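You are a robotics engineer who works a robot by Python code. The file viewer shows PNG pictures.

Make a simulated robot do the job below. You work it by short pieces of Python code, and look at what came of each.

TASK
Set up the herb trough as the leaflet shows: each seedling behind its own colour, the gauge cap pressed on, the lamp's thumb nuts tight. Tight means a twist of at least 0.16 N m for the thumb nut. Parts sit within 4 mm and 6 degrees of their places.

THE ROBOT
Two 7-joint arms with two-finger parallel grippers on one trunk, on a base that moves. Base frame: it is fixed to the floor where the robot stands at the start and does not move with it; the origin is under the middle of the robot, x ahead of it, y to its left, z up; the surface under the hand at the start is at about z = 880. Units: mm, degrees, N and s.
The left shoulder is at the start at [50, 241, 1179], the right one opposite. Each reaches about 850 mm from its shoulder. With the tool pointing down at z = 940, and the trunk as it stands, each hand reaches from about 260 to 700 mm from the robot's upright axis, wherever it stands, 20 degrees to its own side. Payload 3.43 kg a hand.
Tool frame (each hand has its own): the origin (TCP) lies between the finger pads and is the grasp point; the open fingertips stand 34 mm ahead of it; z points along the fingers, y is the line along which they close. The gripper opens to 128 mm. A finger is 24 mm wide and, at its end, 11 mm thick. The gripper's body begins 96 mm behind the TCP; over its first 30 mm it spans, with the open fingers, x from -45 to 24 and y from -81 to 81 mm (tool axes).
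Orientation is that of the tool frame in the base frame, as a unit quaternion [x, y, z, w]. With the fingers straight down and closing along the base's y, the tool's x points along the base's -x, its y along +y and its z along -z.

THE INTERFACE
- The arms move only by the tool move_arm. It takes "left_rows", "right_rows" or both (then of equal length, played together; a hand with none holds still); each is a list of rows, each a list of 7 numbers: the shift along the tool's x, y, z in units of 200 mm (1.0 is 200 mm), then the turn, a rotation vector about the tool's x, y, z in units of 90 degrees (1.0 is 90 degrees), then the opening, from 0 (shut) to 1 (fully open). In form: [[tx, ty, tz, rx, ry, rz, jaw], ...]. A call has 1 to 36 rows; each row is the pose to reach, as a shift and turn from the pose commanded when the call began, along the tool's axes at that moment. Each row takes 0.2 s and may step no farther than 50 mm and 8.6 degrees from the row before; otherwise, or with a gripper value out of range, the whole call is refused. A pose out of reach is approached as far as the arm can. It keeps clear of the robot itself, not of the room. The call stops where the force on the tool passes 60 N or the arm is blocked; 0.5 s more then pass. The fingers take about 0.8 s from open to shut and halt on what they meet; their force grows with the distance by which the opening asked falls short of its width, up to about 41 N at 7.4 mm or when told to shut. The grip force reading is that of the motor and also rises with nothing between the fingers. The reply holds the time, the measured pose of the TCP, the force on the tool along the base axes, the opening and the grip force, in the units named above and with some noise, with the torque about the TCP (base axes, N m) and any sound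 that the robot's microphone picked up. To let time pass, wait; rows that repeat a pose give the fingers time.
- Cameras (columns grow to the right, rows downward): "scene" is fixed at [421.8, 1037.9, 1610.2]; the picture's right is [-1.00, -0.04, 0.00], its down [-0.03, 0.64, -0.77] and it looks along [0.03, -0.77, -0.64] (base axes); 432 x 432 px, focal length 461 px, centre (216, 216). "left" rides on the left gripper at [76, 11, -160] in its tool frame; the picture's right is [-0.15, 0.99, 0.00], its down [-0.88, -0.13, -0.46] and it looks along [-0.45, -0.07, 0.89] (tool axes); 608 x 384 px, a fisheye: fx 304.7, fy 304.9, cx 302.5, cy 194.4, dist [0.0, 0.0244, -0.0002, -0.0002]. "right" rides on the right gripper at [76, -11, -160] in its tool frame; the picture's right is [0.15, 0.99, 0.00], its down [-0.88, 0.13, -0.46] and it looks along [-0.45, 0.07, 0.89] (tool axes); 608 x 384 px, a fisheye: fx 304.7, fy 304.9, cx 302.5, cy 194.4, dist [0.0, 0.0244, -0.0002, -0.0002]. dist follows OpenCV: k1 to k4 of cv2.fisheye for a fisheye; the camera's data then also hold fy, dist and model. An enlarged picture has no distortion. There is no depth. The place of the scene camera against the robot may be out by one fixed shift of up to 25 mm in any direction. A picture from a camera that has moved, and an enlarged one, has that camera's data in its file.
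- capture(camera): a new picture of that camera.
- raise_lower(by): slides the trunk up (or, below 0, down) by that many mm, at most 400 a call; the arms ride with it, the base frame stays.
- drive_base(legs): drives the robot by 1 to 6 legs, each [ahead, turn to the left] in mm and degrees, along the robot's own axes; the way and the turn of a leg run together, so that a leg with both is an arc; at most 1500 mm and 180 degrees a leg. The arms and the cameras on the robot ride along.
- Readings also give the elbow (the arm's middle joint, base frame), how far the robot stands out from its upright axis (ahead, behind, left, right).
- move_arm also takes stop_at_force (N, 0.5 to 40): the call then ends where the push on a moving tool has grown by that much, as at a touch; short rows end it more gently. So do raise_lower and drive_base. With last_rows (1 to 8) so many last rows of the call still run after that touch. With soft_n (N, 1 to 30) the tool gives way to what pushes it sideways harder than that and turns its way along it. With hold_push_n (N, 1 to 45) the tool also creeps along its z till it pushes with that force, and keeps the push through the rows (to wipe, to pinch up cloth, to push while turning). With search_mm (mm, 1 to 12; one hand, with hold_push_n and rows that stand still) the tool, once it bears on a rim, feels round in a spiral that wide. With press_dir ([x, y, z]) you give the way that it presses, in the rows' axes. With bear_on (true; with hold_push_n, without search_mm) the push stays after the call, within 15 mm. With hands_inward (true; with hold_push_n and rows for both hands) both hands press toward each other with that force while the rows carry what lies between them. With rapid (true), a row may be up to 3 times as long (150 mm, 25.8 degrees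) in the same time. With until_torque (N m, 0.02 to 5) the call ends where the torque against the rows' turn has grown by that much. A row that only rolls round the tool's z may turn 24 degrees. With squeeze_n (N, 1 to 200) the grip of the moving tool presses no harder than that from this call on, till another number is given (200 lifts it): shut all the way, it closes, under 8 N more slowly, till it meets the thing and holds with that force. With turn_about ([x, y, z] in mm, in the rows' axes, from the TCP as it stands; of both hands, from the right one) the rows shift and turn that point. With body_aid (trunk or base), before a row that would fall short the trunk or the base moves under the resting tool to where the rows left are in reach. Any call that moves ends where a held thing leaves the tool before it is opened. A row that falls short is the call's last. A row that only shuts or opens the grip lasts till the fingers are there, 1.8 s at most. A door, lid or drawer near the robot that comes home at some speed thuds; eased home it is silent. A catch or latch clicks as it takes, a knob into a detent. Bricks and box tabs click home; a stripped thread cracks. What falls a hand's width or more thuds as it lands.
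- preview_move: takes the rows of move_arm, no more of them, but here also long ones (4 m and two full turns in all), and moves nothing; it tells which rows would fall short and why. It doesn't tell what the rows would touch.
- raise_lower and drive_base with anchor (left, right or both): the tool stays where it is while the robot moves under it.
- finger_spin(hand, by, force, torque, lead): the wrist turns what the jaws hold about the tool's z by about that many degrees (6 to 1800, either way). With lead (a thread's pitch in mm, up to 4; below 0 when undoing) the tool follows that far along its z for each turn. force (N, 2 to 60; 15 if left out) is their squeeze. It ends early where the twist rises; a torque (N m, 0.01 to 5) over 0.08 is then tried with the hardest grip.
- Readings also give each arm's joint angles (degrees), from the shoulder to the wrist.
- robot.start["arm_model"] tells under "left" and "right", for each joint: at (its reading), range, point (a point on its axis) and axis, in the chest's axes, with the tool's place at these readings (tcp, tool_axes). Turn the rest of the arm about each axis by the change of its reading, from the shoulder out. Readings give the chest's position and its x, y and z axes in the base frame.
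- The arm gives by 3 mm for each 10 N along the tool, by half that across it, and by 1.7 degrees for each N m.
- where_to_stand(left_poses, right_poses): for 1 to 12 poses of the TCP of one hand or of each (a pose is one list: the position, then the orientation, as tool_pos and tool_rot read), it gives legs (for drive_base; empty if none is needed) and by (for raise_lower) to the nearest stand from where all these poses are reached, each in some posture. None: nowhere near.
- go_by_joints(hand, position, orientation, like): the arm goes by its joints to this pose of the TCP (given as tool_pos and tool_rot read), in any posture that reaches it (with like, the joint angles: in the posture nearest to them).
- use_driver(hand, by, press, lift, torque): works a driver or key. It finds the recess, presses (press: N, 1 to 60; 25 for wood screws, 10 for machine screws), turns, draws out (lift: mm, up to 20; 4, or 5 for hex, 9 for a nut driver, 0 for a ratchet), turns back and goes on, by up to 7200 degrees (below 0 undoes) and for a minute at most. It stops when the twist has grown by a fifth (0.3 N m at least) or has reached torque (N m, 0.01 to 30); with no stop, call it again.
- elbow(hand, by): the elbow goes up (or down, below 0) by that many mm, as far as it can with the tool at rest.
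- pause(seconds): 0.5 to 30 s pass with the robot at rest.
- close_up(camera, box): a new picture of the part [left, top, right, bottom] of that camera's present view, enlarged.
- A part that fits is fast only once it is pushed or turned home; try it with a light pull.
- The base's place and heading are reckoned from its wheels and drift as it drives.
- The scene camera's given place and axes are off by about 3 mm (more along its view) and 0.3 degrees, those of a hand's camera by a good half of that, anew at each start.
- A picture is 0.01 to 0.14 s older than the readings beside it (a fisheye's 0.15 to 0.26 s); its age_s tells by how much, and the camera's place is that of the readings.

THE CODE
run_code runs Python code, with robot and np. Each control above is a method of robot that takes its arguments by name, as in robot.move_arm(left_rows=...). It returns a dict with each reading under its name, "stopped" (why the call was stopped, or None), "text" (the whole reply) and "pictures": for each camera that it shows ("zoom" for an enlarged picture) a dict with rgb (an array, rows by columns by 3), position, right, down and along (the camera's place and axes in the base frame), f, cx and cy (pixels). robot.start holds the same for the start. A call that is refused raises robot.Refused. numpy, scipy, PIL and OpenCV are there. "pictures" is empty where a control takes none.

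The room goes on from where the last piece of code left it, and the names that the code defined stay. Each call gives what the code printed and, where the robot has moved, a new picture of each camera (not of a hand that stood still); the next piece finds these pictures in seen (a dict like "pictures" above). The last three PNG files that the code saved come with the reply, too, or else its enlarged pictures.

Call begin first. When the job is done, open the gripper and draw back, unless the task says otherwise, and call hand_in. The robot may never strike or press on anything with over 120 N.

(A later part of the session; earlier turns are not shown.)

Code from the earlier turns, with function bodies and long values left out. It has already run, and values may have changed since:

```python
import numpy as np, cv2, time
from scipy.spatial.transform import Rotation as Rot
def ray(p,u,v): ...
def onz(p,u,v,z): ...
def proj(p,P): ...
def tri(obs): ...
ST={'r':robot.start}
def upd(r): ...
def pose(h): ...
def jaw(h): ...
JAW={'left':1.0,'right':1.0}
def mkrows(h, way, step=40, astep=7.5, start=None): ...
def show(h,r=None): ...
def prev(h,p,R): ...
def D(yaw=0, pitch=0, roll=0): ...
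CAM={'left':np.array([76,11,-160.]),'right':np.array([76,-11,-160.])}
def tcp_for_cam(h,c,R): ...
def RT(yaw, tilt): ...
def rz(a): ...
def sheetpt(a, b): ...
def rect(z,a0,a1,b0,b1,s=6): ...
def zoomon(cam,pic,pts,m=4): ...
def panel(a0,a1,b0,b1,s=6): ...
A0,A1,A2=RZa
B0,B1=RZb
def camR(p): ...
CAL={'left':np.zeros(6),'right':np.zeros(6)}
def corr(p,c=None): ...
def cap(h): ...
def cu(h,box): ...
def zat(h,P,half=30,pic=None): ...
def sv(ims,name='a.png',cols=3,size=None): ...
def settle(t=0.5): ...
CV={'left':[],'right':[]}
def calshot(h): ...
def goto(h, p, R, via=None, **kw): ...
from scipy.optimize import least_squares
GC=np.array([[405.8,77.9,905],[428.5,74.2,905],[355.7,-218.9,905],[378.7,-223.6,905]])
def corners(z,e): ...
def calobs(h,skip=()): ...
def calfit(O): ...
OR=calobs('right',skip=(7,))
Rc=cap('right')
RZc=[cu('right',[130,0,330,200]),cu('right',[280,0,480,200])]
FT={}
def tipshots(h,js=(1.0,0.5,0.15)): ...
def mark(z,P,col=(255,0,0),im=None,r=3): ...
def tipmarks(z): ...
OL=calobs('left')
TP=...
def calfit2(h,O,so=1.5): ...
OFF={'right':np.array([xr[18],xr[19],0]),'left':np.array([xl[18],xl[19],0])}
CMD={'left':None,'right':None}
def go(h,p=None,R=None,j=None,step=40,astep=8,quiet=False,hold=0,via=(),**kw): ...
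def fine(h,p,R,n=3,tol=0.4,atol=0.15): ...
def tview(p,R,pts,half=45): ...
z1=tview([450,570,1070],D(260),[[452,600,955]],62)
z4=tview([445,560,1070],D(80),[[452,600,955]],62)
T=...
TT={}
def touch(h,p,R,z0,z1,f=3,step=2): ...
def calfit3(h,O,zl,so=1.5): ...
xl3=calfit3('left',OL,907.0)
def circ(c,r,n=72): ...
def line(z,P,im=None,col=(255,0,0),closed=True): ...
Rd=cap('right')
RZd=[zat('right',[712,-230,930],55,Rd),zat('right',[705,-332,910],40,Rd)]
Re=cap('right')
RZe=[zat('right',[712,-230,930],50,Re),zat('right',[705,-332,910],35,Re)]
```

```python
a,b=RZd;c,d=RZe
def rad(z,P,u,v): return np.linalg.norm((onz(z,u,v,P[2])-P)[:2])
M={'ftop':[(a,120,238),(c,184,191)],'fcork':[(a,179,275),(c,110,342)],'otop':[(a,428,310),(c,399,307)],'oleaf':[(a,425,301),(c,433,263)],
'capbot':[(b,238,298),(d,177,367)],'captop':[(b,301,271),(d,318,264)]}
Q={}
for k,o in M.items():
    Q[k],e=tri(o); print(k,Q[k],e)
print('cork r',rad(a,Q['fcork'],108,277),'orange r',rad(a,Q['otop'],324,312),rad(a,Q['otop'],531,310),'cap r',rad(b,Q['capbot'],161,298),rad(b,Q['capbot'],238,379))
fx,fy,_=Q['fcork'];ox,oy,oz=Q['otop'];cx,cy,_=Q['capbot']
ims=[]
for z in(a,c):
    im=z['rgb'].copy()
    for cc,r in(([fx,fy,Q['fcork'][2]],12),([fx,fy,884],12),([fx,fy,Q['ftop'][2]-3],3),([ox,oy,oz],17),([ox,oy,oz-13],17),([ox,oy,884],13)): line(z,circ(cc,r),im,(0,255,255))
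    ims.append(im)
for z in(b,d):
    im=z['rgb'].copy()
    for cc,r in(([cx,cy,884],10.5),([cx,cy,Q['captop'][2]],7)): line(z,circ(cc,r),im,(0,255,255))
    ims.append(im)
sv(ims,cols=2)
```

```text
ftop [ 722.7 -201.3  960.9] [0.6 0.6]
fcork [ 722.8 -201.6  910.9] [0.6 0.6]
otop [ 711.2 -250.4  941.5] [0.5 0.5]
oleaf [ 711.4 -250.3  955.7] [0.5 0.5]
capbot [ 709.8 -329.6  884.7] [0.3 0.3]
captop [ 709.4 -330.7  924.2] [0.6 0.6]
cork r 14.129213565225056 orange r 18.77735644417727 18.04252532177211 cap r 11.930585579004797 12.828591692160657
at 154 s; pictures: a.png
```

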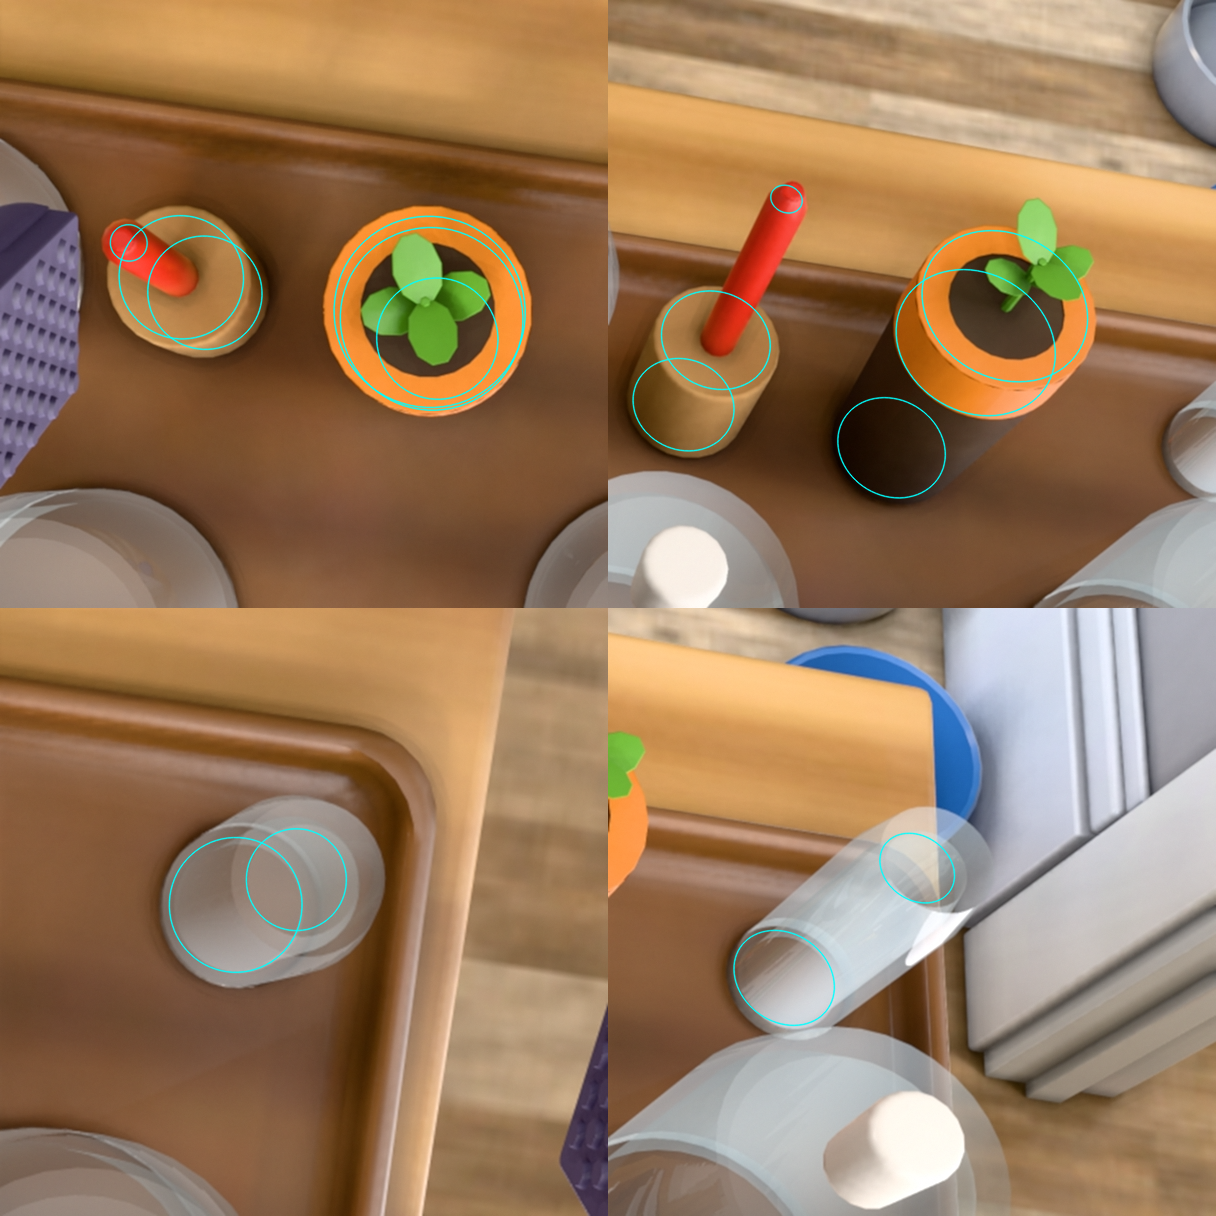

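```python
def W(p,h):
    p=dict(p);p['hand']=h;return corr(p)
A0c,A2c,B0c,B1c=[W(x,'right') for x in(A0,A2,B0,B1)]
C0,C1=[corr(x) for x in RZc]
M={'dome1':[(A0c,192,349),(Rc,351,245.5),(B0c,303,551)],'dome2':[(A0c,97,477),(Re,461.5,153)],'dome3':[(A0c,291,475),(C0,528,539),(Re,352.5,145)],'dome4':[(A0c,343,577),(C0,455,362),(Re,314.5,75)],
'pot1':[(A2c,147,399),(B1c,119,540),(Re,244,229.5)],'pot2':[(A0c,332,347),(B0c,426,541),(Re,325,230)],'pot3':[(A0c,397,480),(C0,380,507),(Re,277,136.5)],'pot4':[(A0c,490,563),(C0,226,355),(Re,215.5,80)],
'nut1':[(A2c,208,389),(B1c,186,519),(Re,198,233)],'nut2':[(A2c,190,450),(B1c,178,570),(Re,206.5,188)],'purple':[(A2c,483,214),(B1c,409,397)]}
for k,o in M.items():
    Q[k],e=tri(o); print(k,Q[k],e)
Q['yellow']=onz(A0c,88,333,941.5);Q['green']=onz(A0c,66,208,941.5);print(Q['yellow'],Q['green'])
print('pot r',rad(C0,Q['pot3'],324,507),'dome r',rad(C0,np.r_[Q['dome3'][:2],890],463,541),'knob r',rad(C0,Q['dome3'],510,539))
print('well r',rad(corr(z4[0]),TT['well'],195,131),rad(corr(z4[0]),TT['well'],335,131),rad(corr(z4[0]),TT['well'],178,131))
```

```text
dome1 [ 568.9 -227.4  951.7] [1.6 0.9 0.8]
dome2 [ 650.6 -302.2  938.6] [0.4 0.4]
dome3 [ 651.5 -177.2  950.2] [1.4 1.  2. ]
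dome4 [ 729.4 -148.2  949. ] [1.2 0.5 1.6]
pot1 [584.7 -76.8 923.7] [0.2 0.4 0.6]
pot2 [ 581.1 -149.2  924.1] [0.6 0.3 0.3]
pot3 [ 669.1 -110.2  931.1] [1.6 0.6 2.2]
pot4 [739.1 -45.3 929.7] [2.9 1.1 2.1]
nut1 [587.1 -27.6 894.4] [0.4 0.6 0.8]
nut2 [634.3 -34.8 889.3] [0.9 0.2 0.9]
purple [489.3 104.1 936.2] [0.5 0.5]
[ 559.8 -288.1  941.5] [ 495.1 -286.1  941.5]
pot r 25.046450697629474 dome r 30.205804644755418 knob r 7.865952756288677
well r 14.465056094216125 16.083480722076075 18.17572122060609
at 154 s; pictures: none, as the robot has not moved
```

```python
OB={'float':[(722.8,-201.5,13.5,911),(722.8,-201.5,3.5,961)],'orange':[(711.2,-250.4,18.5,941.5),(711.2,-250.4,13,957)],'cap':[(709.7,-330,12,925)],
'yellow':[(559.8,-288.1,18.5,941.5),(559.8,-288.1,13,957)],'green':[(495.1,-286.1,18.5,941.5),(495.1,-286.1,13,957)],'purple':[(489.3,104.1,18.5,941.5),(489.3,104.1,13,957)]}
for k in('dome1','dome2','dome3','dome4'): x,y=Q[k][:2] if k!='dome2' else (646,-297); OB[k]=[(x,y,30,930),(x,y,24,939),(x,y,8,951)]
for k in('pot1','pot2','pot3','pot4'): x,y=Q[k][:2]; OB[k]=[(x,y,25.5,929)]
for k in('nut1','nut2'): x,y=Q[k][:2]; OB[k]=[(x,y,15,899)]
def handpts(w):
    P=[]
    for z in np.arange(-96,34.1,2):
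        th=11 if z>14 else 19 if z>-20 else 26
        for x in(-12,-6,0,6,12):
            for y in np.linspace(0,th,4):
                P+=[[x,w/2+y,z],[x,-w/2-y,z]]
    for x in np.linspace(-45,24,10):
        for y in np.linspace(-81,81,20):
            P+=[[x,y,-96],[x,y,-126]]
    return np.array(P)
def clear(h,p,R,w,skip=(),OBS=None,n=3):
    P=np.array(p)+R.apply(handpts(w)+OFF[h]); out=[]
    for k,cs in (OBS or OB).items():
        if k in skip: continue
        d=1e9
        for x,y,r,zt in cs:
            a=np.hypot(P[:,0]-x,P[:,1]-y)-r;b=P[:,2]-zt
            d=min(d,np.where((a>0)&(b>0),np.hypot(a,b),np.maximum(a,b)).min())
        out.append((round(float(d),1),k))
    return sorted(out)[:n],'lowest',P[:,2].min().round(1)
def Rr(head,tilt): return D(head-180,-tilt)
def tcp(h,P,R,gz=22,gx=0): return np.array(P,float)-R.apply(OFF[h]+[gx,0,gz])
def reach(h,p,R):
    t=robot.preview_move(**{h+'_rows':mkrows(h,[(p,R,JAW[h])],step=100,astep=20)})['text']; return 'ok' if 'every row' in t else t
for hd in(-10,-5,0,5):
    R=Rr(hd,25);p=tcp('right',[722.8,-201.5,948],R);print(hd,p,clear('right',p,R,20,('float',)),reach('right',p,R))
R=Rr(-5,25)
go('right',tcp('right',[722.8,-201.5,948+45],R),R,j=20/128,hold=1); settle()
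z=zat('right',[722.8,-201.5,950],45)
im=line(z,circ([722.8,-201.5,910.9],13.5),col=(0,255,255)); line(z,circ([722.8,-201.5,958],3.5),im,(0,255,255)); sv([im])
```

```text
-10 [ 713.6 -200.7  968. ] ([(3.4, 'dome4'), (8.2, 'orange'), (35.9, 'dome3')], 'lowest', np.float64(932.1)) ok
-5 [ 713.6 -201.5  968. ] ([(4.1, 'dome4'), (7.8, 'orange'), (34.7, 'dome3')], 'lowest', np.float64(932.1)) ok
0 [ 713.6 -202.3  968. ] ([(5.0, 'dome4'), (6.9, 'orange'), (33.1, 'dome3')], 'lowest', np.float64(932.1)) ok
5 [ 713.7 -203.1  968. ] ([(5.7, 'orange'), (5.8, 'dome4'), (31.6, 'dome3')], 'lowest', np.float64(932.1)) ok
right t 155.5 pos [ 715.2 -200.1 1012.7] z [0.417, -0.033, -0.908] y [-0.083, -0.997, -0.002] F [0.1, 0.5, 0.1] T [0.0, 0.01, -0.01] w 20.0 gf 0.1 stop: None
at 156 s; pictures: scene, right, a.png
```

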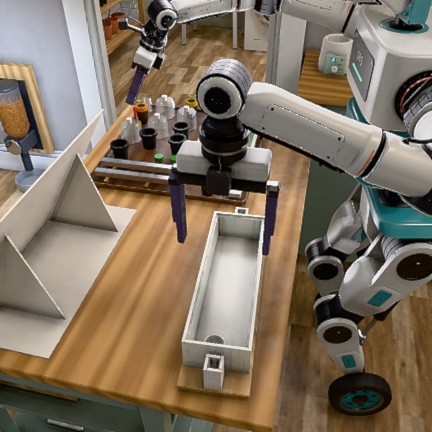

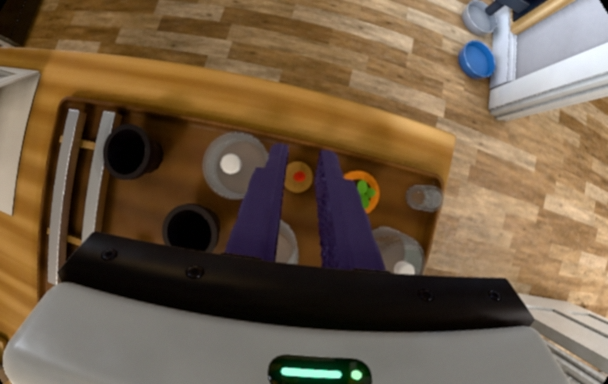

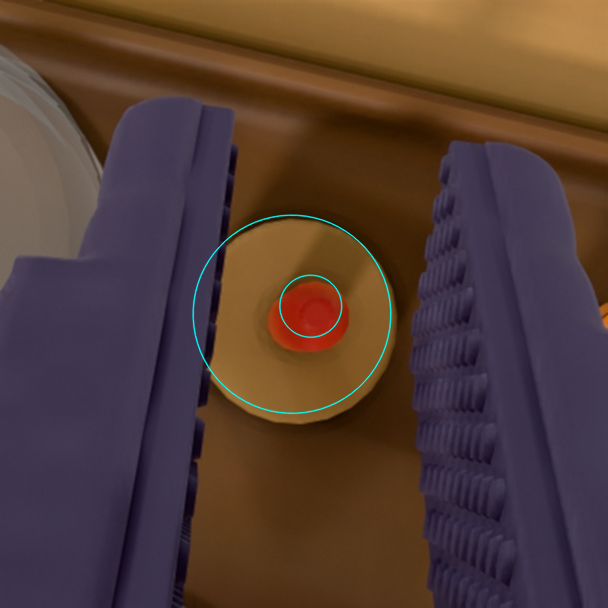

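```python
P=onz(z,314,315,961);print(P); P[2]=948
R=Rr(-2,25);p=tcp('right',P,R)
go('right',p+[0,0,18],R); 
r=go('right',p,R,step=6,stop_at_force=4); fine('right',p,R,n=2,tol=0.6,atol=0.4)
z1_=zat('right',P,45)
r=go('right',j=0,squeeze_n=15); settle(); show('right')
z2_=zat('right',P,45); sv([z1_,z2_])
```

```text
[ 721.8 -201.8  961. ]
right t 156.6 pos [ 712.9 -202.9  987.5] z [0.42, -0.02, -0.907] y [-0.042, -0.999, 0.003] F [-0.2, -0.5, -0.7] T [-0.03, 0.01, 0.02] w 20.0 gf 0.1 stop: None
right t 157.7 pos [ 712.  -200.6  967.6] z [0.418, -0.02, -0.908] y [-0.042, -0.999, 0.003] F [0.4, -0.1, -1.2] T [-0.01, 0.01, -0.04] w 20.0 gf 0.0 stop: None
  fine [0.54, -1.59, 0.38] [0.17, -0.29, 0.39]
  fine [-0.66, -0.49, -0.92] [-0.01, 0.29, -0.36]
  left over [0.24, 0.41, 0.38] [-0.0, 0.43, -0.36]
right t 160.4 pos [ 712.3 -202.9  967.5] z [0.429, -0.007, -0.903] y [-0.029, -1.0, -0.007] F [0.7, -0.3, 0.2] T [0.01, -0.01, -0.01] w 6.8 gf 32.5 stop: None
right t 160.9 pos [ 712.3 -202.9  967.5] z [0.429, -0.007, -0.903] y [-0.029, -1.0, -0.007] F [-0.9, -0.4, -0.2] T [-0.01, 0.0, -0.01] w 6.8 gf 32.4 stop: None
at 161 s; pictures: scene, right, a.png
```

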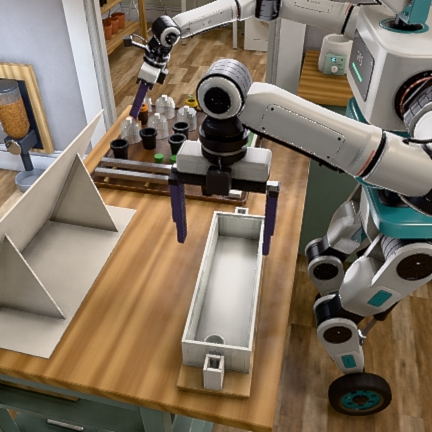

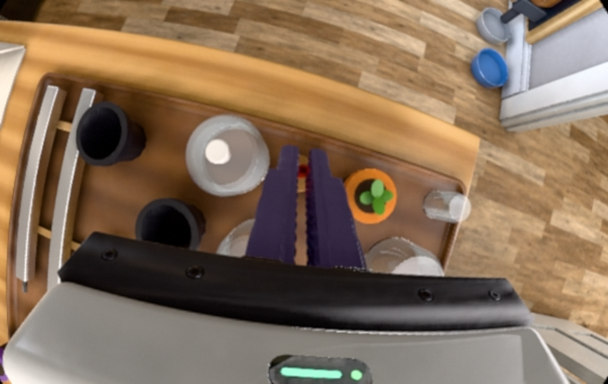

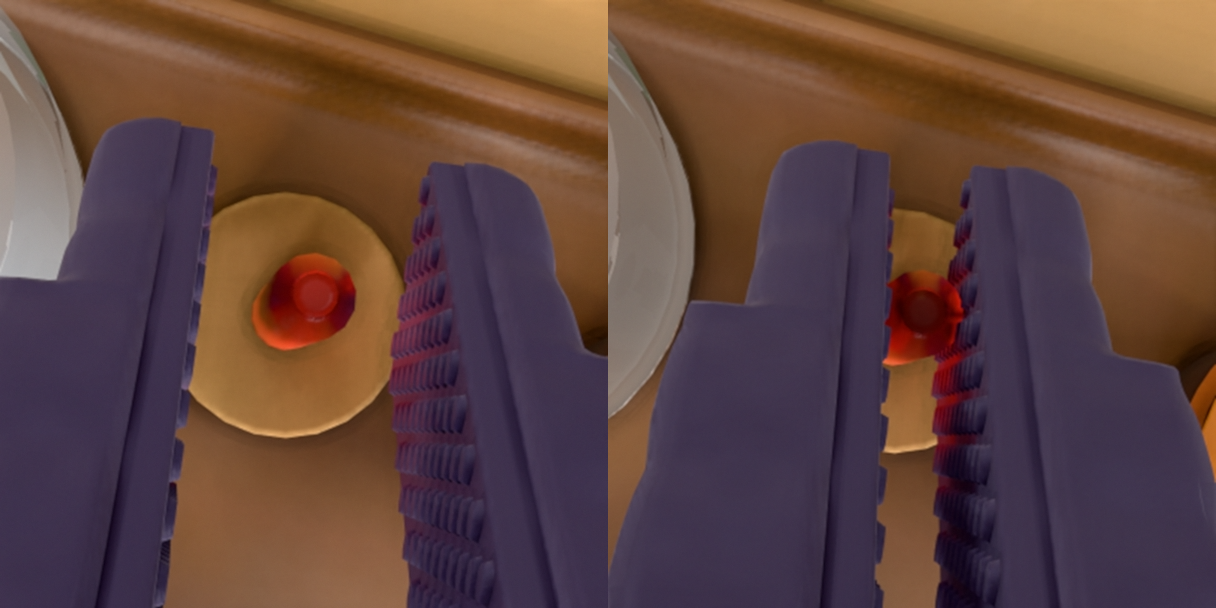

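```python
HOLD={}
def grabbed(h,name,Pbase):
    # Pbase: the part's bottom centre at the grasp
    p,R=pose(h); HOLD[h]=dict(name=name,pt=R.inv().apply(np.array(Pbase)-p),R=R); print('in hand',HOLD[h]['pt'])
def Rhold(h,dyaw): return rz(dyaw)*HOLD[h]['R']
def tcp_hold(h,Pbase,R): return np.array(Pbase,float)-R.apply(HOLD[h]['pt'])
def held(h):
    p,R=pose(h); return p+R.apply(HOLD[h]['pt'])
grabbed('right','float',[721.8,-201.8,884])
R=Rhold('right',0)
go('right',tcp_hold('right',[721.8,-201.8,990],R),R,step=25)
FS=np.array([540,190,880.5])
R=Rhold('right',40); print(reach('right',tcp_hold('right',FS,R),R))
go('right',tcp_hold('right',FS+[0,0,110],R),R,step=35)
go('right',tcp_hold('right',FS+[0,0,12],R),R,step=25,hold=1)
r=go('right',tcp_hold('right',FS+[0,0,-6],R),R,step=1.5,stop_at_force=2.5); settle(); print(held('right'),ST['r']['right_mean force'])
```

```text
in hand [-27.3  -0.8  79.5]
right t 162.3 pos [ 711.7 -203.5 1073.1] z [0.429, -0.005, -0.903] y [-0.029, -1.0, -0.009] F [0.3, -0.5, 0.6] T [0.02, -0.01, 0.0] w 6.8 gf 32.9 stop: None
ok
right t 165.4 pos [ 534.8  182.6 1074.5] z [0.331, 0.268, -0.905] y [0.614, -0.789, -0.009] F [-0.3, -0.1, 0.4] T [-0.01, 0.01, 0.01] w 6.8 gf 32.9 stop: None
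right t 166.7 pos [533.8 184.  977.4] z [0.331, 0.272, -0.904] y [0.62, -0.785, -0.009] F [-0.5, -0.3, 0.8] T [-0.01, 0.02, -0.03] w 6.8 gf 32.3 stop: None
right t 169.7 pos [533.6 182.5 961.8] z [0.331, 0.272, -0.904] y [0.62, -0.785, -0.009] F [-0.2, -0.2, 0.3] T [-0.01, 0.03, 0.02] w 6.8 gf 32.1 stop: stopped in row 13 (right hand): the force on the tool changed by as much as was asked; the commanded pose now lies on the row's line, as far along as the tool got
[540.1 189.5 878.3] [0.19, -0.28, -0.13]
at 170 s; pictures: scene, right
```

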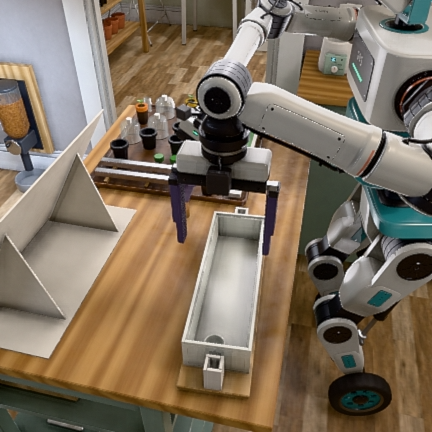

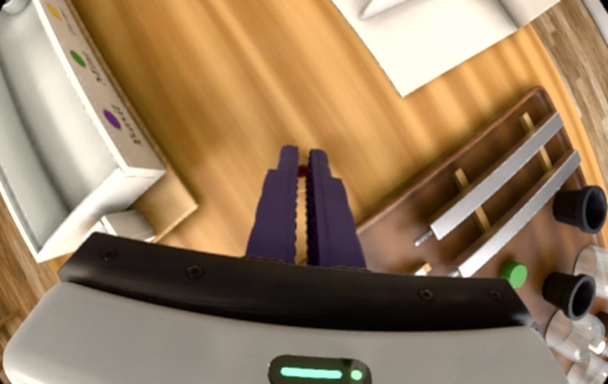

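```python
def release(h,w,up=70,step=20):
    go(h,j=w/128,hold=2,quiet=True); p,R=pose(h); print('opened',jaw(h))
    go(h,p+[0,0,up],R,step=step)
release('right',26,80)
go('right',[540,-200,1080],Rr(0,15))
R=D(83.2)
go('left',tcp('left',[540,190,1030],R),R,j=24/128)
go('left',tcp('left',[540,190,985],R),R,hold=1); settle()
z=zat('left',[540,190,925],45)
im=line(z,circ([540,189.5,907.5],13.5),col=(0,255,255)); line(z,circ([540,189.5,954.5],3.5),im,(0,255,255));line(z,circ([540,189.5,880.5],13.5),im,(0,255,255)); sv([im])
```

```text
opened 25.8
right t 172.6 pos [ 534.2  184.1 1042.2] z [0.33, 0.269, -0.905] y [0.619, -0.785, -0.008] F [0.0, 0.7, 1.0] T [0.01, 0.04, 0.0] w 25.8 gf 0.1 stop: None
right t 175.1 pos [ 539.3 -199.7 1080.3] z [0.26, 0.002, -0.966] y [0.002, -1.0, -0.002] F [0.0, 0.4, -0.5] T [0.02, 0.0, 0.03] w 25.8 gf 0.0 stop: None
left t 177.1 pos [ 538.4  191.3 1050. ] z [-0.005, 0.009, -1.0] y [-0.994, 0.113, 0.006] F [-0.1, -0.1, -0.3] T [0.02, -0.02, 0.01] w 23.9 gf 0.0 stop: None
left t 178.1 pos [ 539.   191.9 1005. ] z [-0.001, 0.007, -1.0] y [-0.993, 0.116, 0.002] F [-0.7, 1.0, -0.1] T [0.0, -0.02, 0.03] w 23.9 gf 0.2 stop: None
at 179 s; pictures: scene, right, left, a.png
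```

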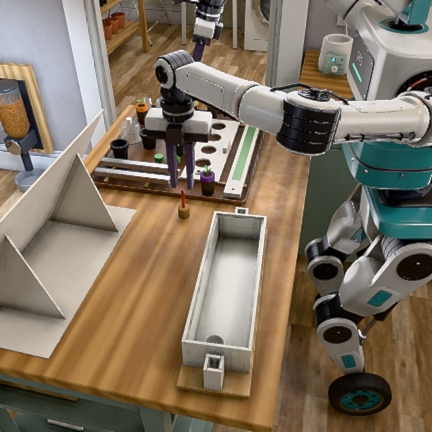

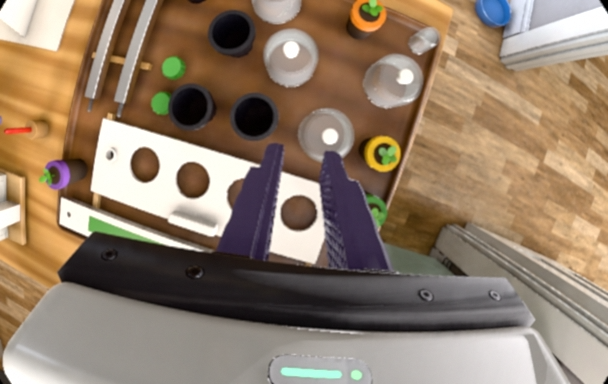

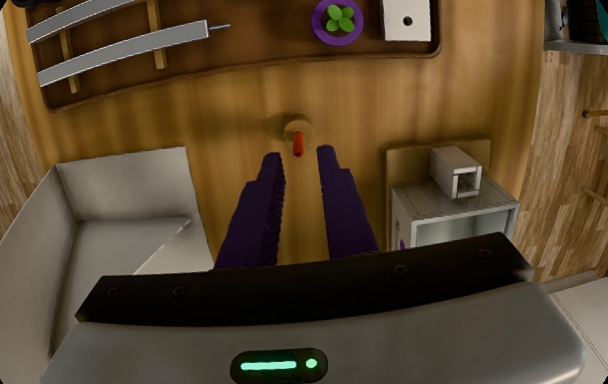

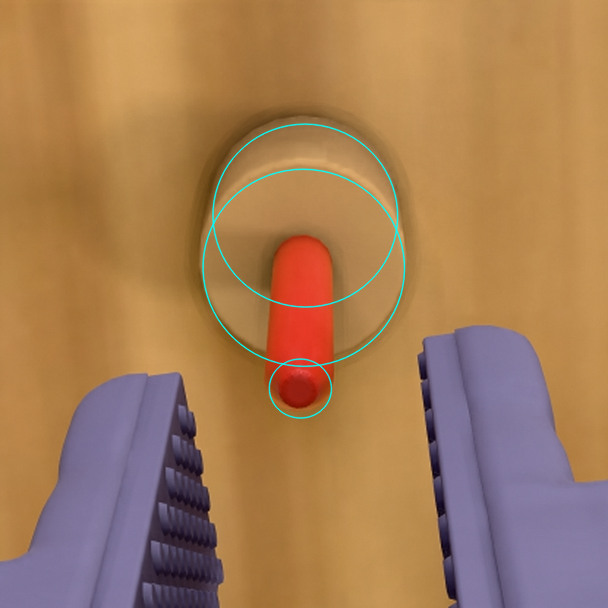

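```python
P=onz(z,302,262,907.5);print(P,onz(z,297,391,957.5))
R=D(83.2);p=tcp('left',[P[0],P[1],945],R)
go('left',p,R,step=8,stop_at_force=4)
go('left',j=0,squeeze_n=15); settle(); show('left')
grabbed('left','float',[P[0],P[1],880.5])
zh=zat('left',held('left')+[0,0,27],45)
R=Rhold('left',0)
go('left',tcp_hold('left',[P[0],P[1],1000],R),R,step=30)
WELL=TT['well'].copy()
go('left',tcp_hold('left',[WELL[0],WELL[1],1000],R),R,step=35)
go('left',tcp_hold('left',[WELL[0],WELL[1],935],R),R,step=20,hold=1); settle()
z=zat('left',held('left'),45); hp=held('left');print(hp)
def ov(z,cs):
    im=z['rgb'].copy()
    for c in cs: line(z,circ(c[0],c[1]),im,c[2] if len(c)>2 else (0,255,255))
    return im
sv([ov(zh,[([P[0],P[1],907.5],14)]),ov(z,[(hp,14),(hp+[0,0,27],14),(WELL,18,(255,0,0))])])
```

```text
[539.9 188.4 907.5] [540.1 188.6 957.5]
left t 180.7 pos [537.5 190.4 966. ] z [-0.004, 0.004, -1.0] y [-0.993, 0.116, 0.004] F [0.3, 0.1, 0.0] T [0.01, 0.01, -0.02] w 23.9 gf 0.1 stop: None
left t 182.2 pos [537.5 190.3 965.8] z [-0.004, 0.004, -1.0] y [-0.993, 0.116, 0.004] F [-0.5, -0.4, -0.1] T [0.01, 0.0, -0.03] w 6.8 gf 30.5 stop: None
left t 182.7 pos [537.5 190.3 965.8] z [-0.004, 0.004, -1.0] y [-0.993, 0.116, 0.004] F [0.8, 0.3, 0.2] T [0.0, 0.03, 0.02] w 6.8 gf 30.2 stop: None
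in hand [ 2.  -3.  85.3]
left t 184.1 pos [ 536.9  191.9 1084.3] z [-0.004, 0.004, -1.0] y [-0.994, 0.113, 0.004] F [0.2, 0.2, 0.1] T [-0.01, -0.07, -0.01] w 6.8 gf 30.3 stop: None
left t 187.0 pos [ 447.8  571.4 1083.1] z [-0.003, 0.0, -1.0] y [-0.993, 0.116, 0.003] F [0.1, -0.3, -0.4] T [-0.01, 0.06, -0.04] w 6.8 gf 30.5 stop: None
left t 188.2 pos [ 449.7  570.6 1020.6] z [-0.004, 0.004, -1.0] y [-0.993, 0.116, 0.004] F [0.7, -0.1, 0.6] T [0.0, -0.01, -0.01] w 6.8 gf 30.2 stop: None
[452.2 568.9 935.1]
at 189 s; pictures: scene, left, a.png
```

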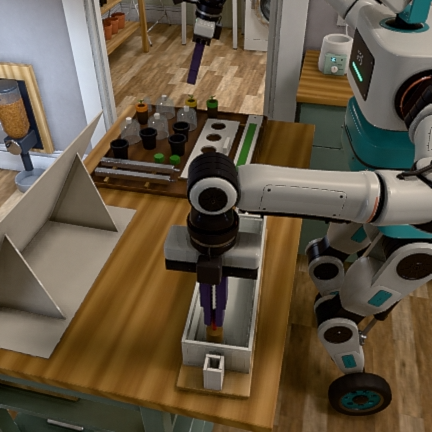

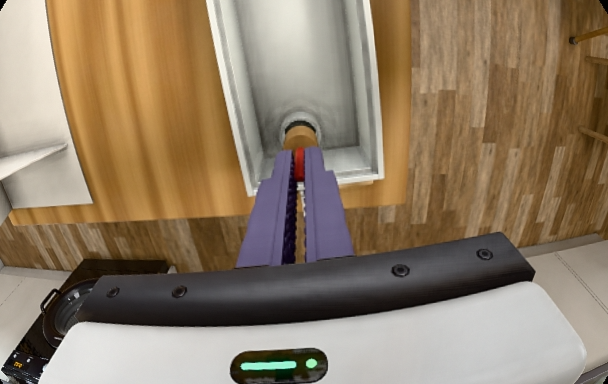

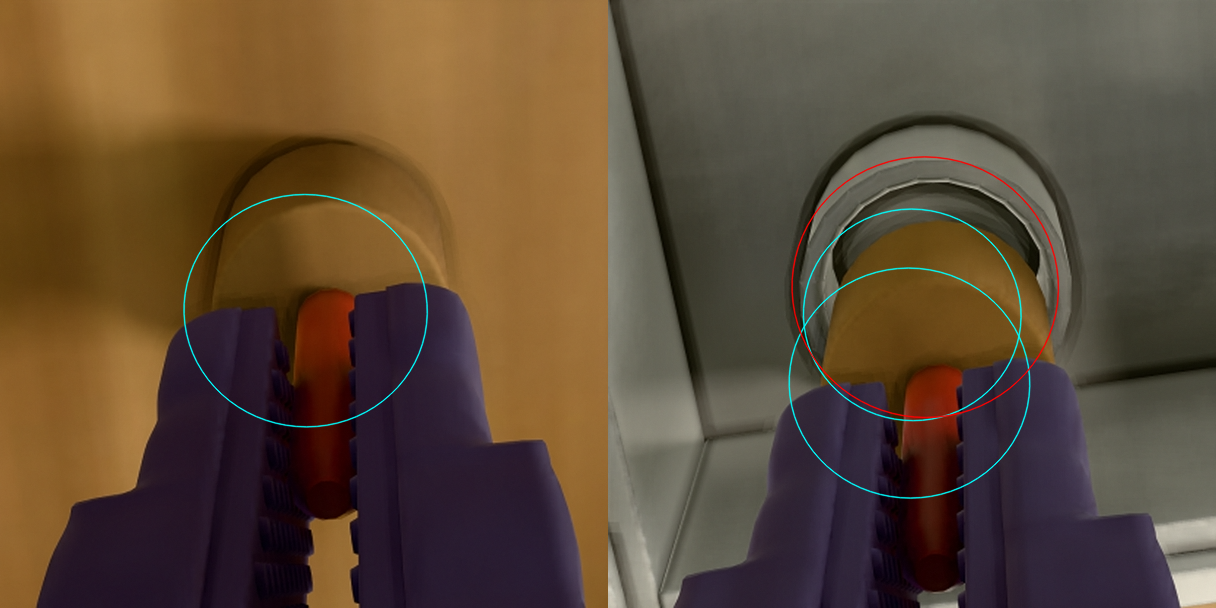

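```python
def intool(z,u,v,zt):
    p,R=z['tool'];o,d=ray(z,u,v);o=R.inv().apply(o-p);d=R.inv().apply(d);return o+d*(zt-o[2])/d[2]
print('tips',intool(zh,274,308,34),intool(zh,356,293,34))
print('tips',intool(z,884-608,383,34),intool(z,963-608,368,34))
print('stem top',intool(z,930-608,571,9),'stem foot',intool(z,934-608,398,58.5))
for k in(4,5): zz=FT['left'][k]; zz2=corr(zz); print(zz['w'],intool(zz2,*[t[2:] for t in TP['left'] if t[0]==k][0],34))
def campose(z):
    p,R=z['tool'];q=z['raw']; return R.inv().apply(q['position']-p).round(2).tolist(),R.inv().apply(q['along']).round(4).tolist(),R.inv().apply(q['right']).round(4).tolist()
for zz in (z,zh,FT['left'][4],FT['left'][0],z4[0],z1[0]): print(campose(zz),zz['f'],zz['cx'],zz['cy'])
```

```text
tips [11.1 -4.3 34. ] [11.5  4.2 34. ]
tips [10.7 -3.8 34. ] [11.1  4.6 34. ]
stem top [-0.  -0.3  9. ] stem foot [-0.  -0.3 58.5]
18.8 [ 13.6 -12.2  34. ]
18.8 [13.7  8.3 34. ]
([74.69, 11.27, -159.85], [-0.4504, -0.0668, 0.8903], [-0.1453, 0.9894, 0.0007]) 1958.1 341.0 668.2
([75.27, 11.1, -160.05], [-0.451, -0.0676, 0.8899], [-0.1442, 0.9895, 0.0021]) 1983.8 341.5 597.2
([77.28, 9.01, -159.54], [-0.4497, -0.067, 0.8907], [-0.1478, 0.9891, -0.0002]) 2268.1 391.0 495.3
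([77.3, 8.86, -159.54], [-0.4497, -0.0662, 0.8907], [-0.1459, 0.9893, -0.0002]) 2268.1 981.2 416.8
([76.28, 9.99, -160.23], [-0.4504, -0.068, 0.8903], [-0.1454, 0.9895, 0.0022]) 1435.5 276.3 416.0
([75.42, 10.66, -161.12], [-0.4514, -0.0658, 0.8899], [-0.1466, 0.9892, -0.0012]) 1303.5 360.3 742.3
at 189 s; pictures: none, as the robot has not moved
```

```python
MR={}
for h in('left','right'):
    ps=[p for p,_ in CV[h]]
    MR[h]=Rot.concatenate([p['tool'][1].inv()*camR(p['raw']) for p in ps]).mean()
    d=np.array([p['tool'][1].inv().apply(p['raw']['position']-p['tool'][0]) for p in ps]); print(h,d.mean(0),d.std(0),MR[h].as_matrix().T.round(4).tolist())
def ctool(z):
    q=z['raw'];R=camR(q)*MR[z['hand']].inv(); return np.array(q['position'])-R.apply(CAM[z['hand']]),R
for h in('left','right'):
    for z_ in FT[h]: z_['tool']=ctool(z_)
xl=calfit3('left',OL,907.0,0.05); xr=calfit3('right',OR,905.3,0.05)
_=calfit3('left',OL,907.0,1.5); _=calfit3('right',OR,905.3,1.5)
```

```text
left [  75.2   10.8 -160.1] [0.3 0.7 0.6] [[-0.1473, 0.9891, 0.0006], [-0.8806, -0.1309, -0.4555], [-0.4504, -0.0677, 0.8902]]
right [  75.8  -11.5 -159.3] [1.1 1.5 0.7] [[0.1474, 0.9891, 0.0007], [-0.8803, 0.1315, -0.4558], [-0.4509, 0.0666, 0.8901]]
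left dt [1.48, 0.64, 0.38] drot [0.247, -0.003, -0.041] rms 0.49 0.14 off [0.01, -0.01, 11.74, 0.69] cost 9.8
[[406.5, 76.9, 907.2], [429.9, 72.9, 907.2], [356.4, -217.3, 907.1], [379.9, -221.3, 907.1]]
right dt [-0.11, 1.11, 4.17] drot [0.232, 0.005, 0.101] rms 0.72 0.13 off [0.01, 0.0, 11.48, 0.62] cost 23.4
[[406.5, 77.4, 905.6], [430.0, 73.3, 905.6], [355.6, -217.0, 905.3], [379.1, -221.1, 905.3]]
left dt [1.08, -0.15, 0.35] drot [0.128, 0.047, -0.016] rms 0.49 0.15 off [0.45, -0.16, 11.72, 0.65] cost 8.8
[[406.5, 76.9, 907.2], [430.0, 72.9, 907.2], [356.3, -217.2, 907.1], [379.8, -221.2, 907.1]]
right dt [0.16, 0.5, 4.1] drot [0.13, -0.029, 0.086] rms 0.73 0.13 off [0.32, 0.11, 11.47, 0.59] cost 22.8
[[406.5, 77.4, 905.6], [429.9, 73.3, 905.6], [355.6, -217.0, 905.3], [379.1, -221.1, 905.3]]
at 189 s; pictures: none, as the robot has not moved
```

```python
CAL['left']=xl[:6].copy();CAL['right']=xr[:6].copy();OFF={'left':np.zeros(3),'right':np.zeros(3)}
for k,o in T.items(): TT[k]=tri([(corr(p),u,v) for p,u,v in o])[0]
def cu(h,box):
    p=dict(robot.close_up(camera=h,box=[int(round(b)) for b in box])['pictures']['zoom']); p['hand']=h; q=corr(p); q['tool']=ctool(q); q['read']=pose(h); return q
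def cap(h):
    p=dict(robot.capture(camera=h)['pictures'][h]); p['hand']=h; q=corr(p); q['tool']=ctool(q); q['read']=pose(h); return q
def rel(h,d=(0,0,0),dR=None,j=None,step=40,astep=8,hold=0,quiet=False,**kw):
    # pure relative move; d and dR in base axes
    c=CMD[h] or pose(h); dR=dR or Rot.identity()
    if j is None: j=JAW[h]
    JAW[h]=j; p=c[0]+np.array(d,float);R=dR*c[1]
    rows=mkrows(h,[(p,R,j)],step,astep,start=c); rows+=[rows[-1]]*hold
    r=upd(robot.move_arm(**{h+'_rows':rows},**kw))
    CMD[h]=None if (r['stopped'] or kw.get('hold_push_n') or kw.get('soft_n')) else (p,R)
    if not quiet: show(h)
    return r
def fitcirc(z,pts,zz,r=None):
    P=np.array([onz(z,u,v,zz)[:2] for u,v in pts])
    if r is None:
        s=least_squares(lambda x:np.linalg.norm(P-x[:2],axis=1)-x[2],np.r_[P.mean(0),15]); return np.r_[s.x[:2],zz],s.x[2],s.fun.round(2)
    c0=proj
    s=least_squares(lambda x:np.linalg.norm(P-x[:2],axis=1)-r,P.mean(0)); return np.r_[s.x[:2],zz],r,s.fun.round(2)
z=zat('left',held('left'),30)
p,R=z['tool']; print(p,pose('left')[0])
zo=corr(zh);zo['tool']=ctool(zo);print(intool(zo,326,497,9),intool(zo,326,320,58.5))
hp=p+R.apply([0.3,0,85.3]);print(hp,TT['well'])
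sv([z,ov(z,[(hp,14),(hp+[0,0,27],14),(TT['well'],18,(255,0,0))])])
```

```text
[ 449.5  572.1 1020.2] [ 449.8  570.8 1020.4]
[ 1.  -0.3  9. ] [ 1.4 -0.6 58.5]
[449.2 572.2 934.9] [450.9 569.9 921.5]
at 189 s; pictures: a.png
```

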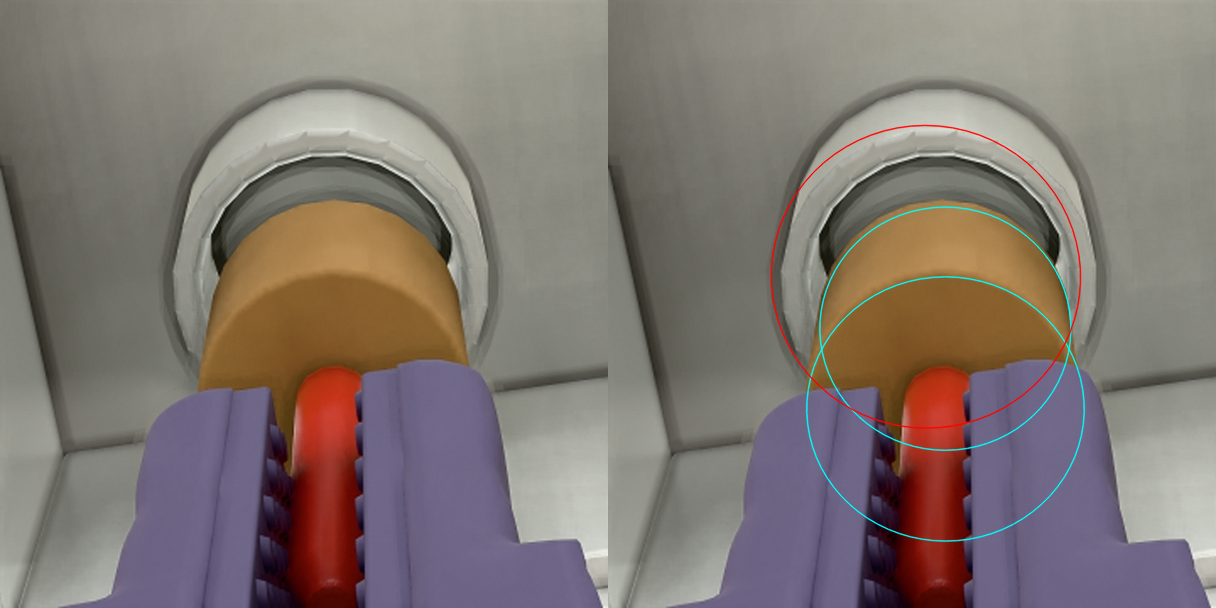

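```python
w=fitcirc(z,[(173,272),(184,220),(215,176),(258,143),(326,129),(393,140),(443,171),(476,218),(489,270)],921.5);print(w)
ck=fitcirc(z,[(212,352),(250,298),(333,270),(410,290),(460,345)],hp[2]+27,14);print(ck)
d=w[0]-ck[0];d[2]=0;print(d)
rel('left',d+[0,0,-8],hold=1)
z=zat('left',held('left'),30)
r=rel('left',[0,0,-36],step=2,stop_at_force=2.5); settle(); print(held('left'))
z2=zat('left',held('left')+[0,0,25],30); sv([z,z2])
```

```text
(array([449.6, 570.9, 921.5]), np.float64(18.54481210354495), array([-0.1,  0.1, -0. ,  0.1, -0.2, -0.1,  0.1,  0.1, -0.1]))
(array([449. , 571.6, 961.9]), 14, array([-0.3,  0.1,  0.1,  0. , -0.2]))
[ 0.6 -0.7  0. ]
left t 189.4 pos [ 450.3  570.3 1013.1] z [-0.004, 0.004, -1.0] y [-0.993, 0.116, 0.004] F [-0.2, -0.8, -0.4] T [-0.01, 0.02, 0.01] w 6.8 gf 30.2 stop: None
left t 193.1 pos [448.6 571.3 985.5] z [-0.004, 0.004, -1.0] y [-0.993, 0.116, 0.004] F [-0.5, -0.8, 0.0] T [0.01, 0.04, 0.02] w 6.8 gf 30.6 stop: stopped in row 16 (left hand): the force on the tool changed by as much as was asked; the commanded pose now lies on the row's line, as far along as the tool got
[450.9 569.4 900.2]
at 194 s; pictures: scene, left, a.png
```

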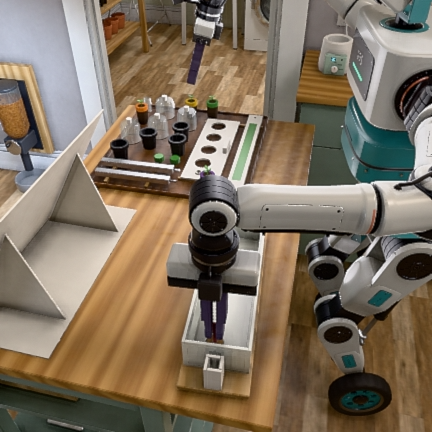

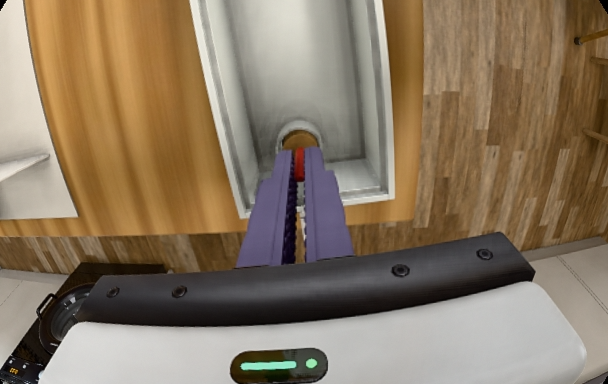

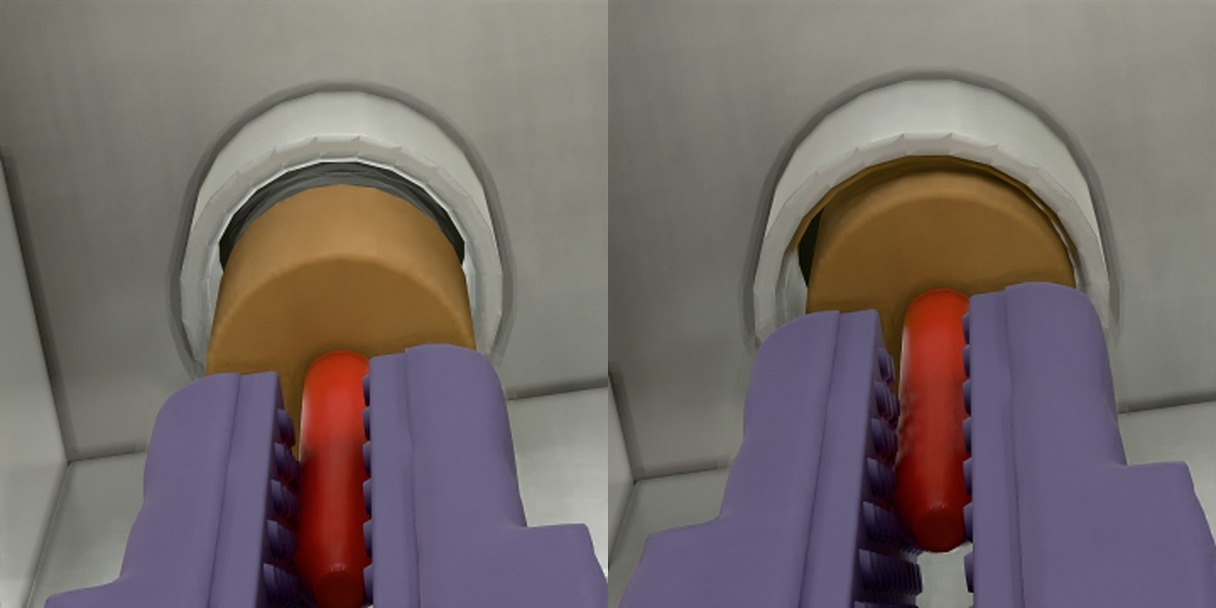

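```python
def release(h,w,up=70,step=20):
    rel(h,j=w/128,hold=2,quiet=True); print('opened',jaw(h))
    rel(h,[0,0,up],step=step)
release('left',24,45)
OB.pop('float')
go('left',j=0.6)
def redtop(z):
    im=z['rgb'].astype(float); m=(im[...,0]>1.9*im[...,1])&(im[...,0]>1.9*im[...,2])&(im[...,0]>70)&(im[...,1]<1.6*im[...,2]+12)
    ys,xs=np.nonzero(m); return xs.mean()+.5,ys.mean()+.5,len(xs)
log=[];c0=np.zeros(3)
for d in ([0,0,0],[3,0,0],[0,3,0],[-3,0,0],[0,-3,0],[1,0,0],[0,1,0],[-1,-1,0],[20,0,0],[-20,0,0]):
    rel('left',d,quiet=True); c0=c0+d; settle(); z=zat('left',[450,571,950],35); u,v,n=redtop(z)
    X=onz(z,u,v,952); log.append(np.r_[c0,z['read'][0]-c0,z['tool'][0]-c0,X[:2],np.degrees((z['tool'][1]*D(83.2).inv()).as_rotvec())])
log=np.array(log);np.set_printoptions(precision=2);print(log);print(log.std(0));np.set_printoptions(precision=1)
sv([z])
```

```text
opened 23.7
left t 195.8 pos [ 449.5  571.  1030.4] z [-0.003, 0.003, -1.0] y [-0.994, 0.113, 0.003] F [0.6, -0.1, 0.2] T [-0.02, 0.0, 0.0] w 23.7 gf 0.1 stop: None
left t 197.0 pos [ 449.5  571.1 1030.3] z [-0.004, 0.004, -1.0] y [-0.994, 0.113, 0.004] F [-0.3, 0.5, -0.1] T [0.01, -0.03, -0.01] w 76.7 gf 0.0 stop: None
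[[   0.      0.      0.    449.5   571.1  1030.3   450.28  572.09 1031.44  450.98  573.23    0.15    0.17    0.29]
 [   3.      0.      0.    450.5   570.9  1032.1   448.93  572.24 1031.09  449.59  573.36    0.25    0.09    0.27]
 [   3.      3.      0.    447.7   570.7  1029.8   448.84  571.54 1030.4   449.48  572.16    0.14    0.21    0.31]
 [   0.      3.      0.    450.7   571.1  1030.2   450.18  571.36 1031.1   451.07  572.52    0.26    0.09    0.22]
 [   0.      0.      0.    449.9   571.2  1030.2   450.03  572.03 1030.29  450.63  573.08    0.27    0.15    0.36]
 [   1.      0.      0.    449.6   570.   1030.9   448.6   571.65 1031.46  449.36  572.84    0.24    0.18    0.33]
 [   1.      1.      0.    449.6   569.   1031.    448.61  570.66 1031.56  449.32  572.98    0.24    0.17    0.33]
 [   0.      0.      0.    448.7   571.6  1030.8   448.48  572.45 1030.32  448.64  573.48    0.2     0.14    0.35]
 [  20.      0.      0.    449.8   569.9  1031.1   448.86  570.38 1030.35  448.68  572.18    0.24    0.19    0.4 ]
 [   0.      0.      0.    450.    570.3  1030.7   448.99  570.67 1030.78  449.82  572.81    0.26    0.18    0.26]]
[5.84 1.19 0.   0.82 0.74 0.61 0.66 0.69 0.49 0.83 0.44 0.04 0.04 0.05]
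at 207 s; pictures: scene, left, a.png
```

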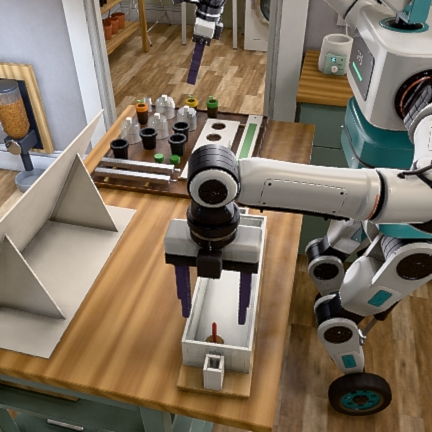

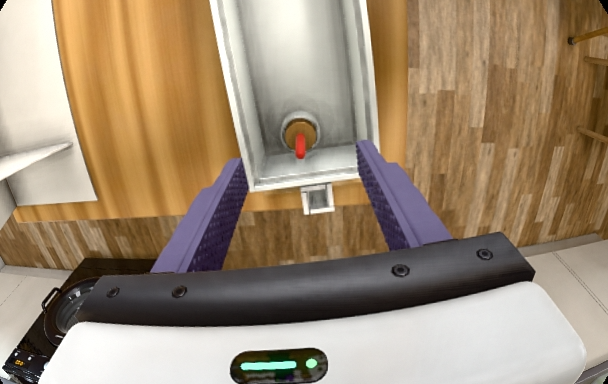

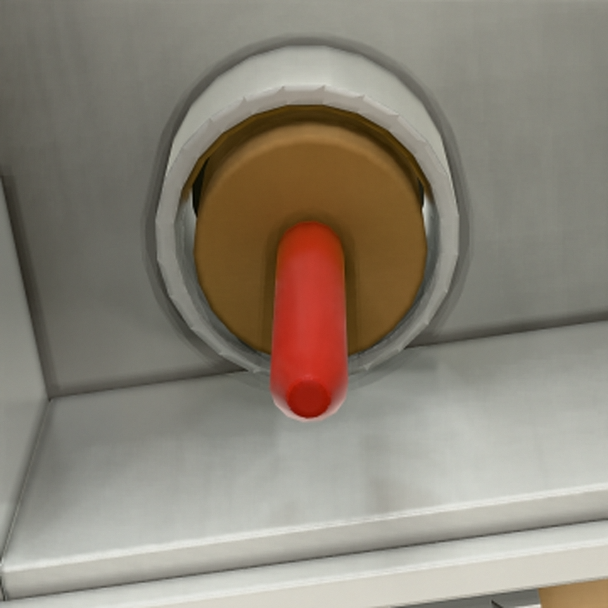

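```python
def go(h,p=None,R=None,j=None,step=40,astep=8,quiet=False,hold=0,via=(),**kw):
    pm,Rm=pose(h)
    c=CMD[h] or (pm,Rm)
    if p is None:p=c[0]
    if R is None:R=c[1]
    if j is None:j=JAW[h]
    JAW[h]=j; p=np.array(p,float)
    rows=mkrows(h,[(a,b,j) for a,b in via]+[(p,R,j)],step,astep,start=c)
    rows+= [rows[-1]]*hold
    assert len(rows)<=36,len(rows)
    r=upd(robot.move_arm(**{h+'_rows':rows},**kw))
    pm,Rm=pose(h)
    if r['stopped'] or kw.get('hold_push_n') or kw.get('soft_n') or np.linalg.norm(pm-p)>6: CMD[h]=None
    else: CMD[h]=(p+0.2*(pm-p),Rot.from_rotvec(0.2*(Rm*R.inv()).as_rotvec())*R)
    if not quiet: show(h)
    return r
rel('left',[0,0,50],j=1.0)
go('right',[480,-380,1100],Rr(0,10))
go('left',[470,60,1060],D(80)); settle(); pic=cap('left')
DA=[zat('left',[512,50,903],60,pic)]
go('left',[440,-90,1040],D(80)); settle(); pic=cap('left')
DA+=[zat('left',[512,50,903],50,pic),zat('left',[445,-85,910],45,pic)]
go('left',[440,-170,1060],D(80)); settle(); pic=cap('left')
DA+=[zat('left',[458,-240,903],60,pic)]
print(ST['r']['left_joint angles'])
sv(DA,cols=2)
```

```text
left t 207.7 pos [ 450.1  571.2 1079.1] z [0.001, 0.001, -1.0] y [-0.994, 0.113, -0.001] F [-0.2, 1.2, 0.0] T [0.0, 0.03, -0.01] w 128.0 gf 0.1 stop: None
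right t 209.2 pos [ 478.9 -379.7 1101.9] z [0.175, 0.002, -0.985] y [-0.002, -1.0, -0.002] F [0.1, 0.3, 0.4] T [0.02, 0.01, 0.03] w 25.8 gf 0.0 stop: None
left t 212.3 pos [ 471.9   62.6 1057.9] z [0.006, -0.0, -1.0] y [-0.985, 0.173, -0.006] F [-0.9, 1.8, 1.6] T [-0.04, -0.01, -0.01] w 128.0 gf 0.1 stop: None
left t 214.0 pos [ 439.2  -90.4 1041.5] z [0.002, 0.001, -1.0] y [-0.985, 0.173, -0.001] F [-0.3, 0.1, -0.4] T [0.02, -0.01, 0.01] w 128.0 gf 0.2 stop: None
left t 215.4 pos [ 438.7 -145.5 1054. ] z [0.003, -0.0, -1.0] y [-0.985, 0.175, -0.003] F [-0.2, 0.0, 0.0] T [-0.01, 0.0, 0.02] w 128.0 gf 0.0 stop: None
[108.2, -16.7, -93.9, 55.4, -70.7, 92.4, -28.1]
at 216 s; pictures: scene, right, left, a.png
```

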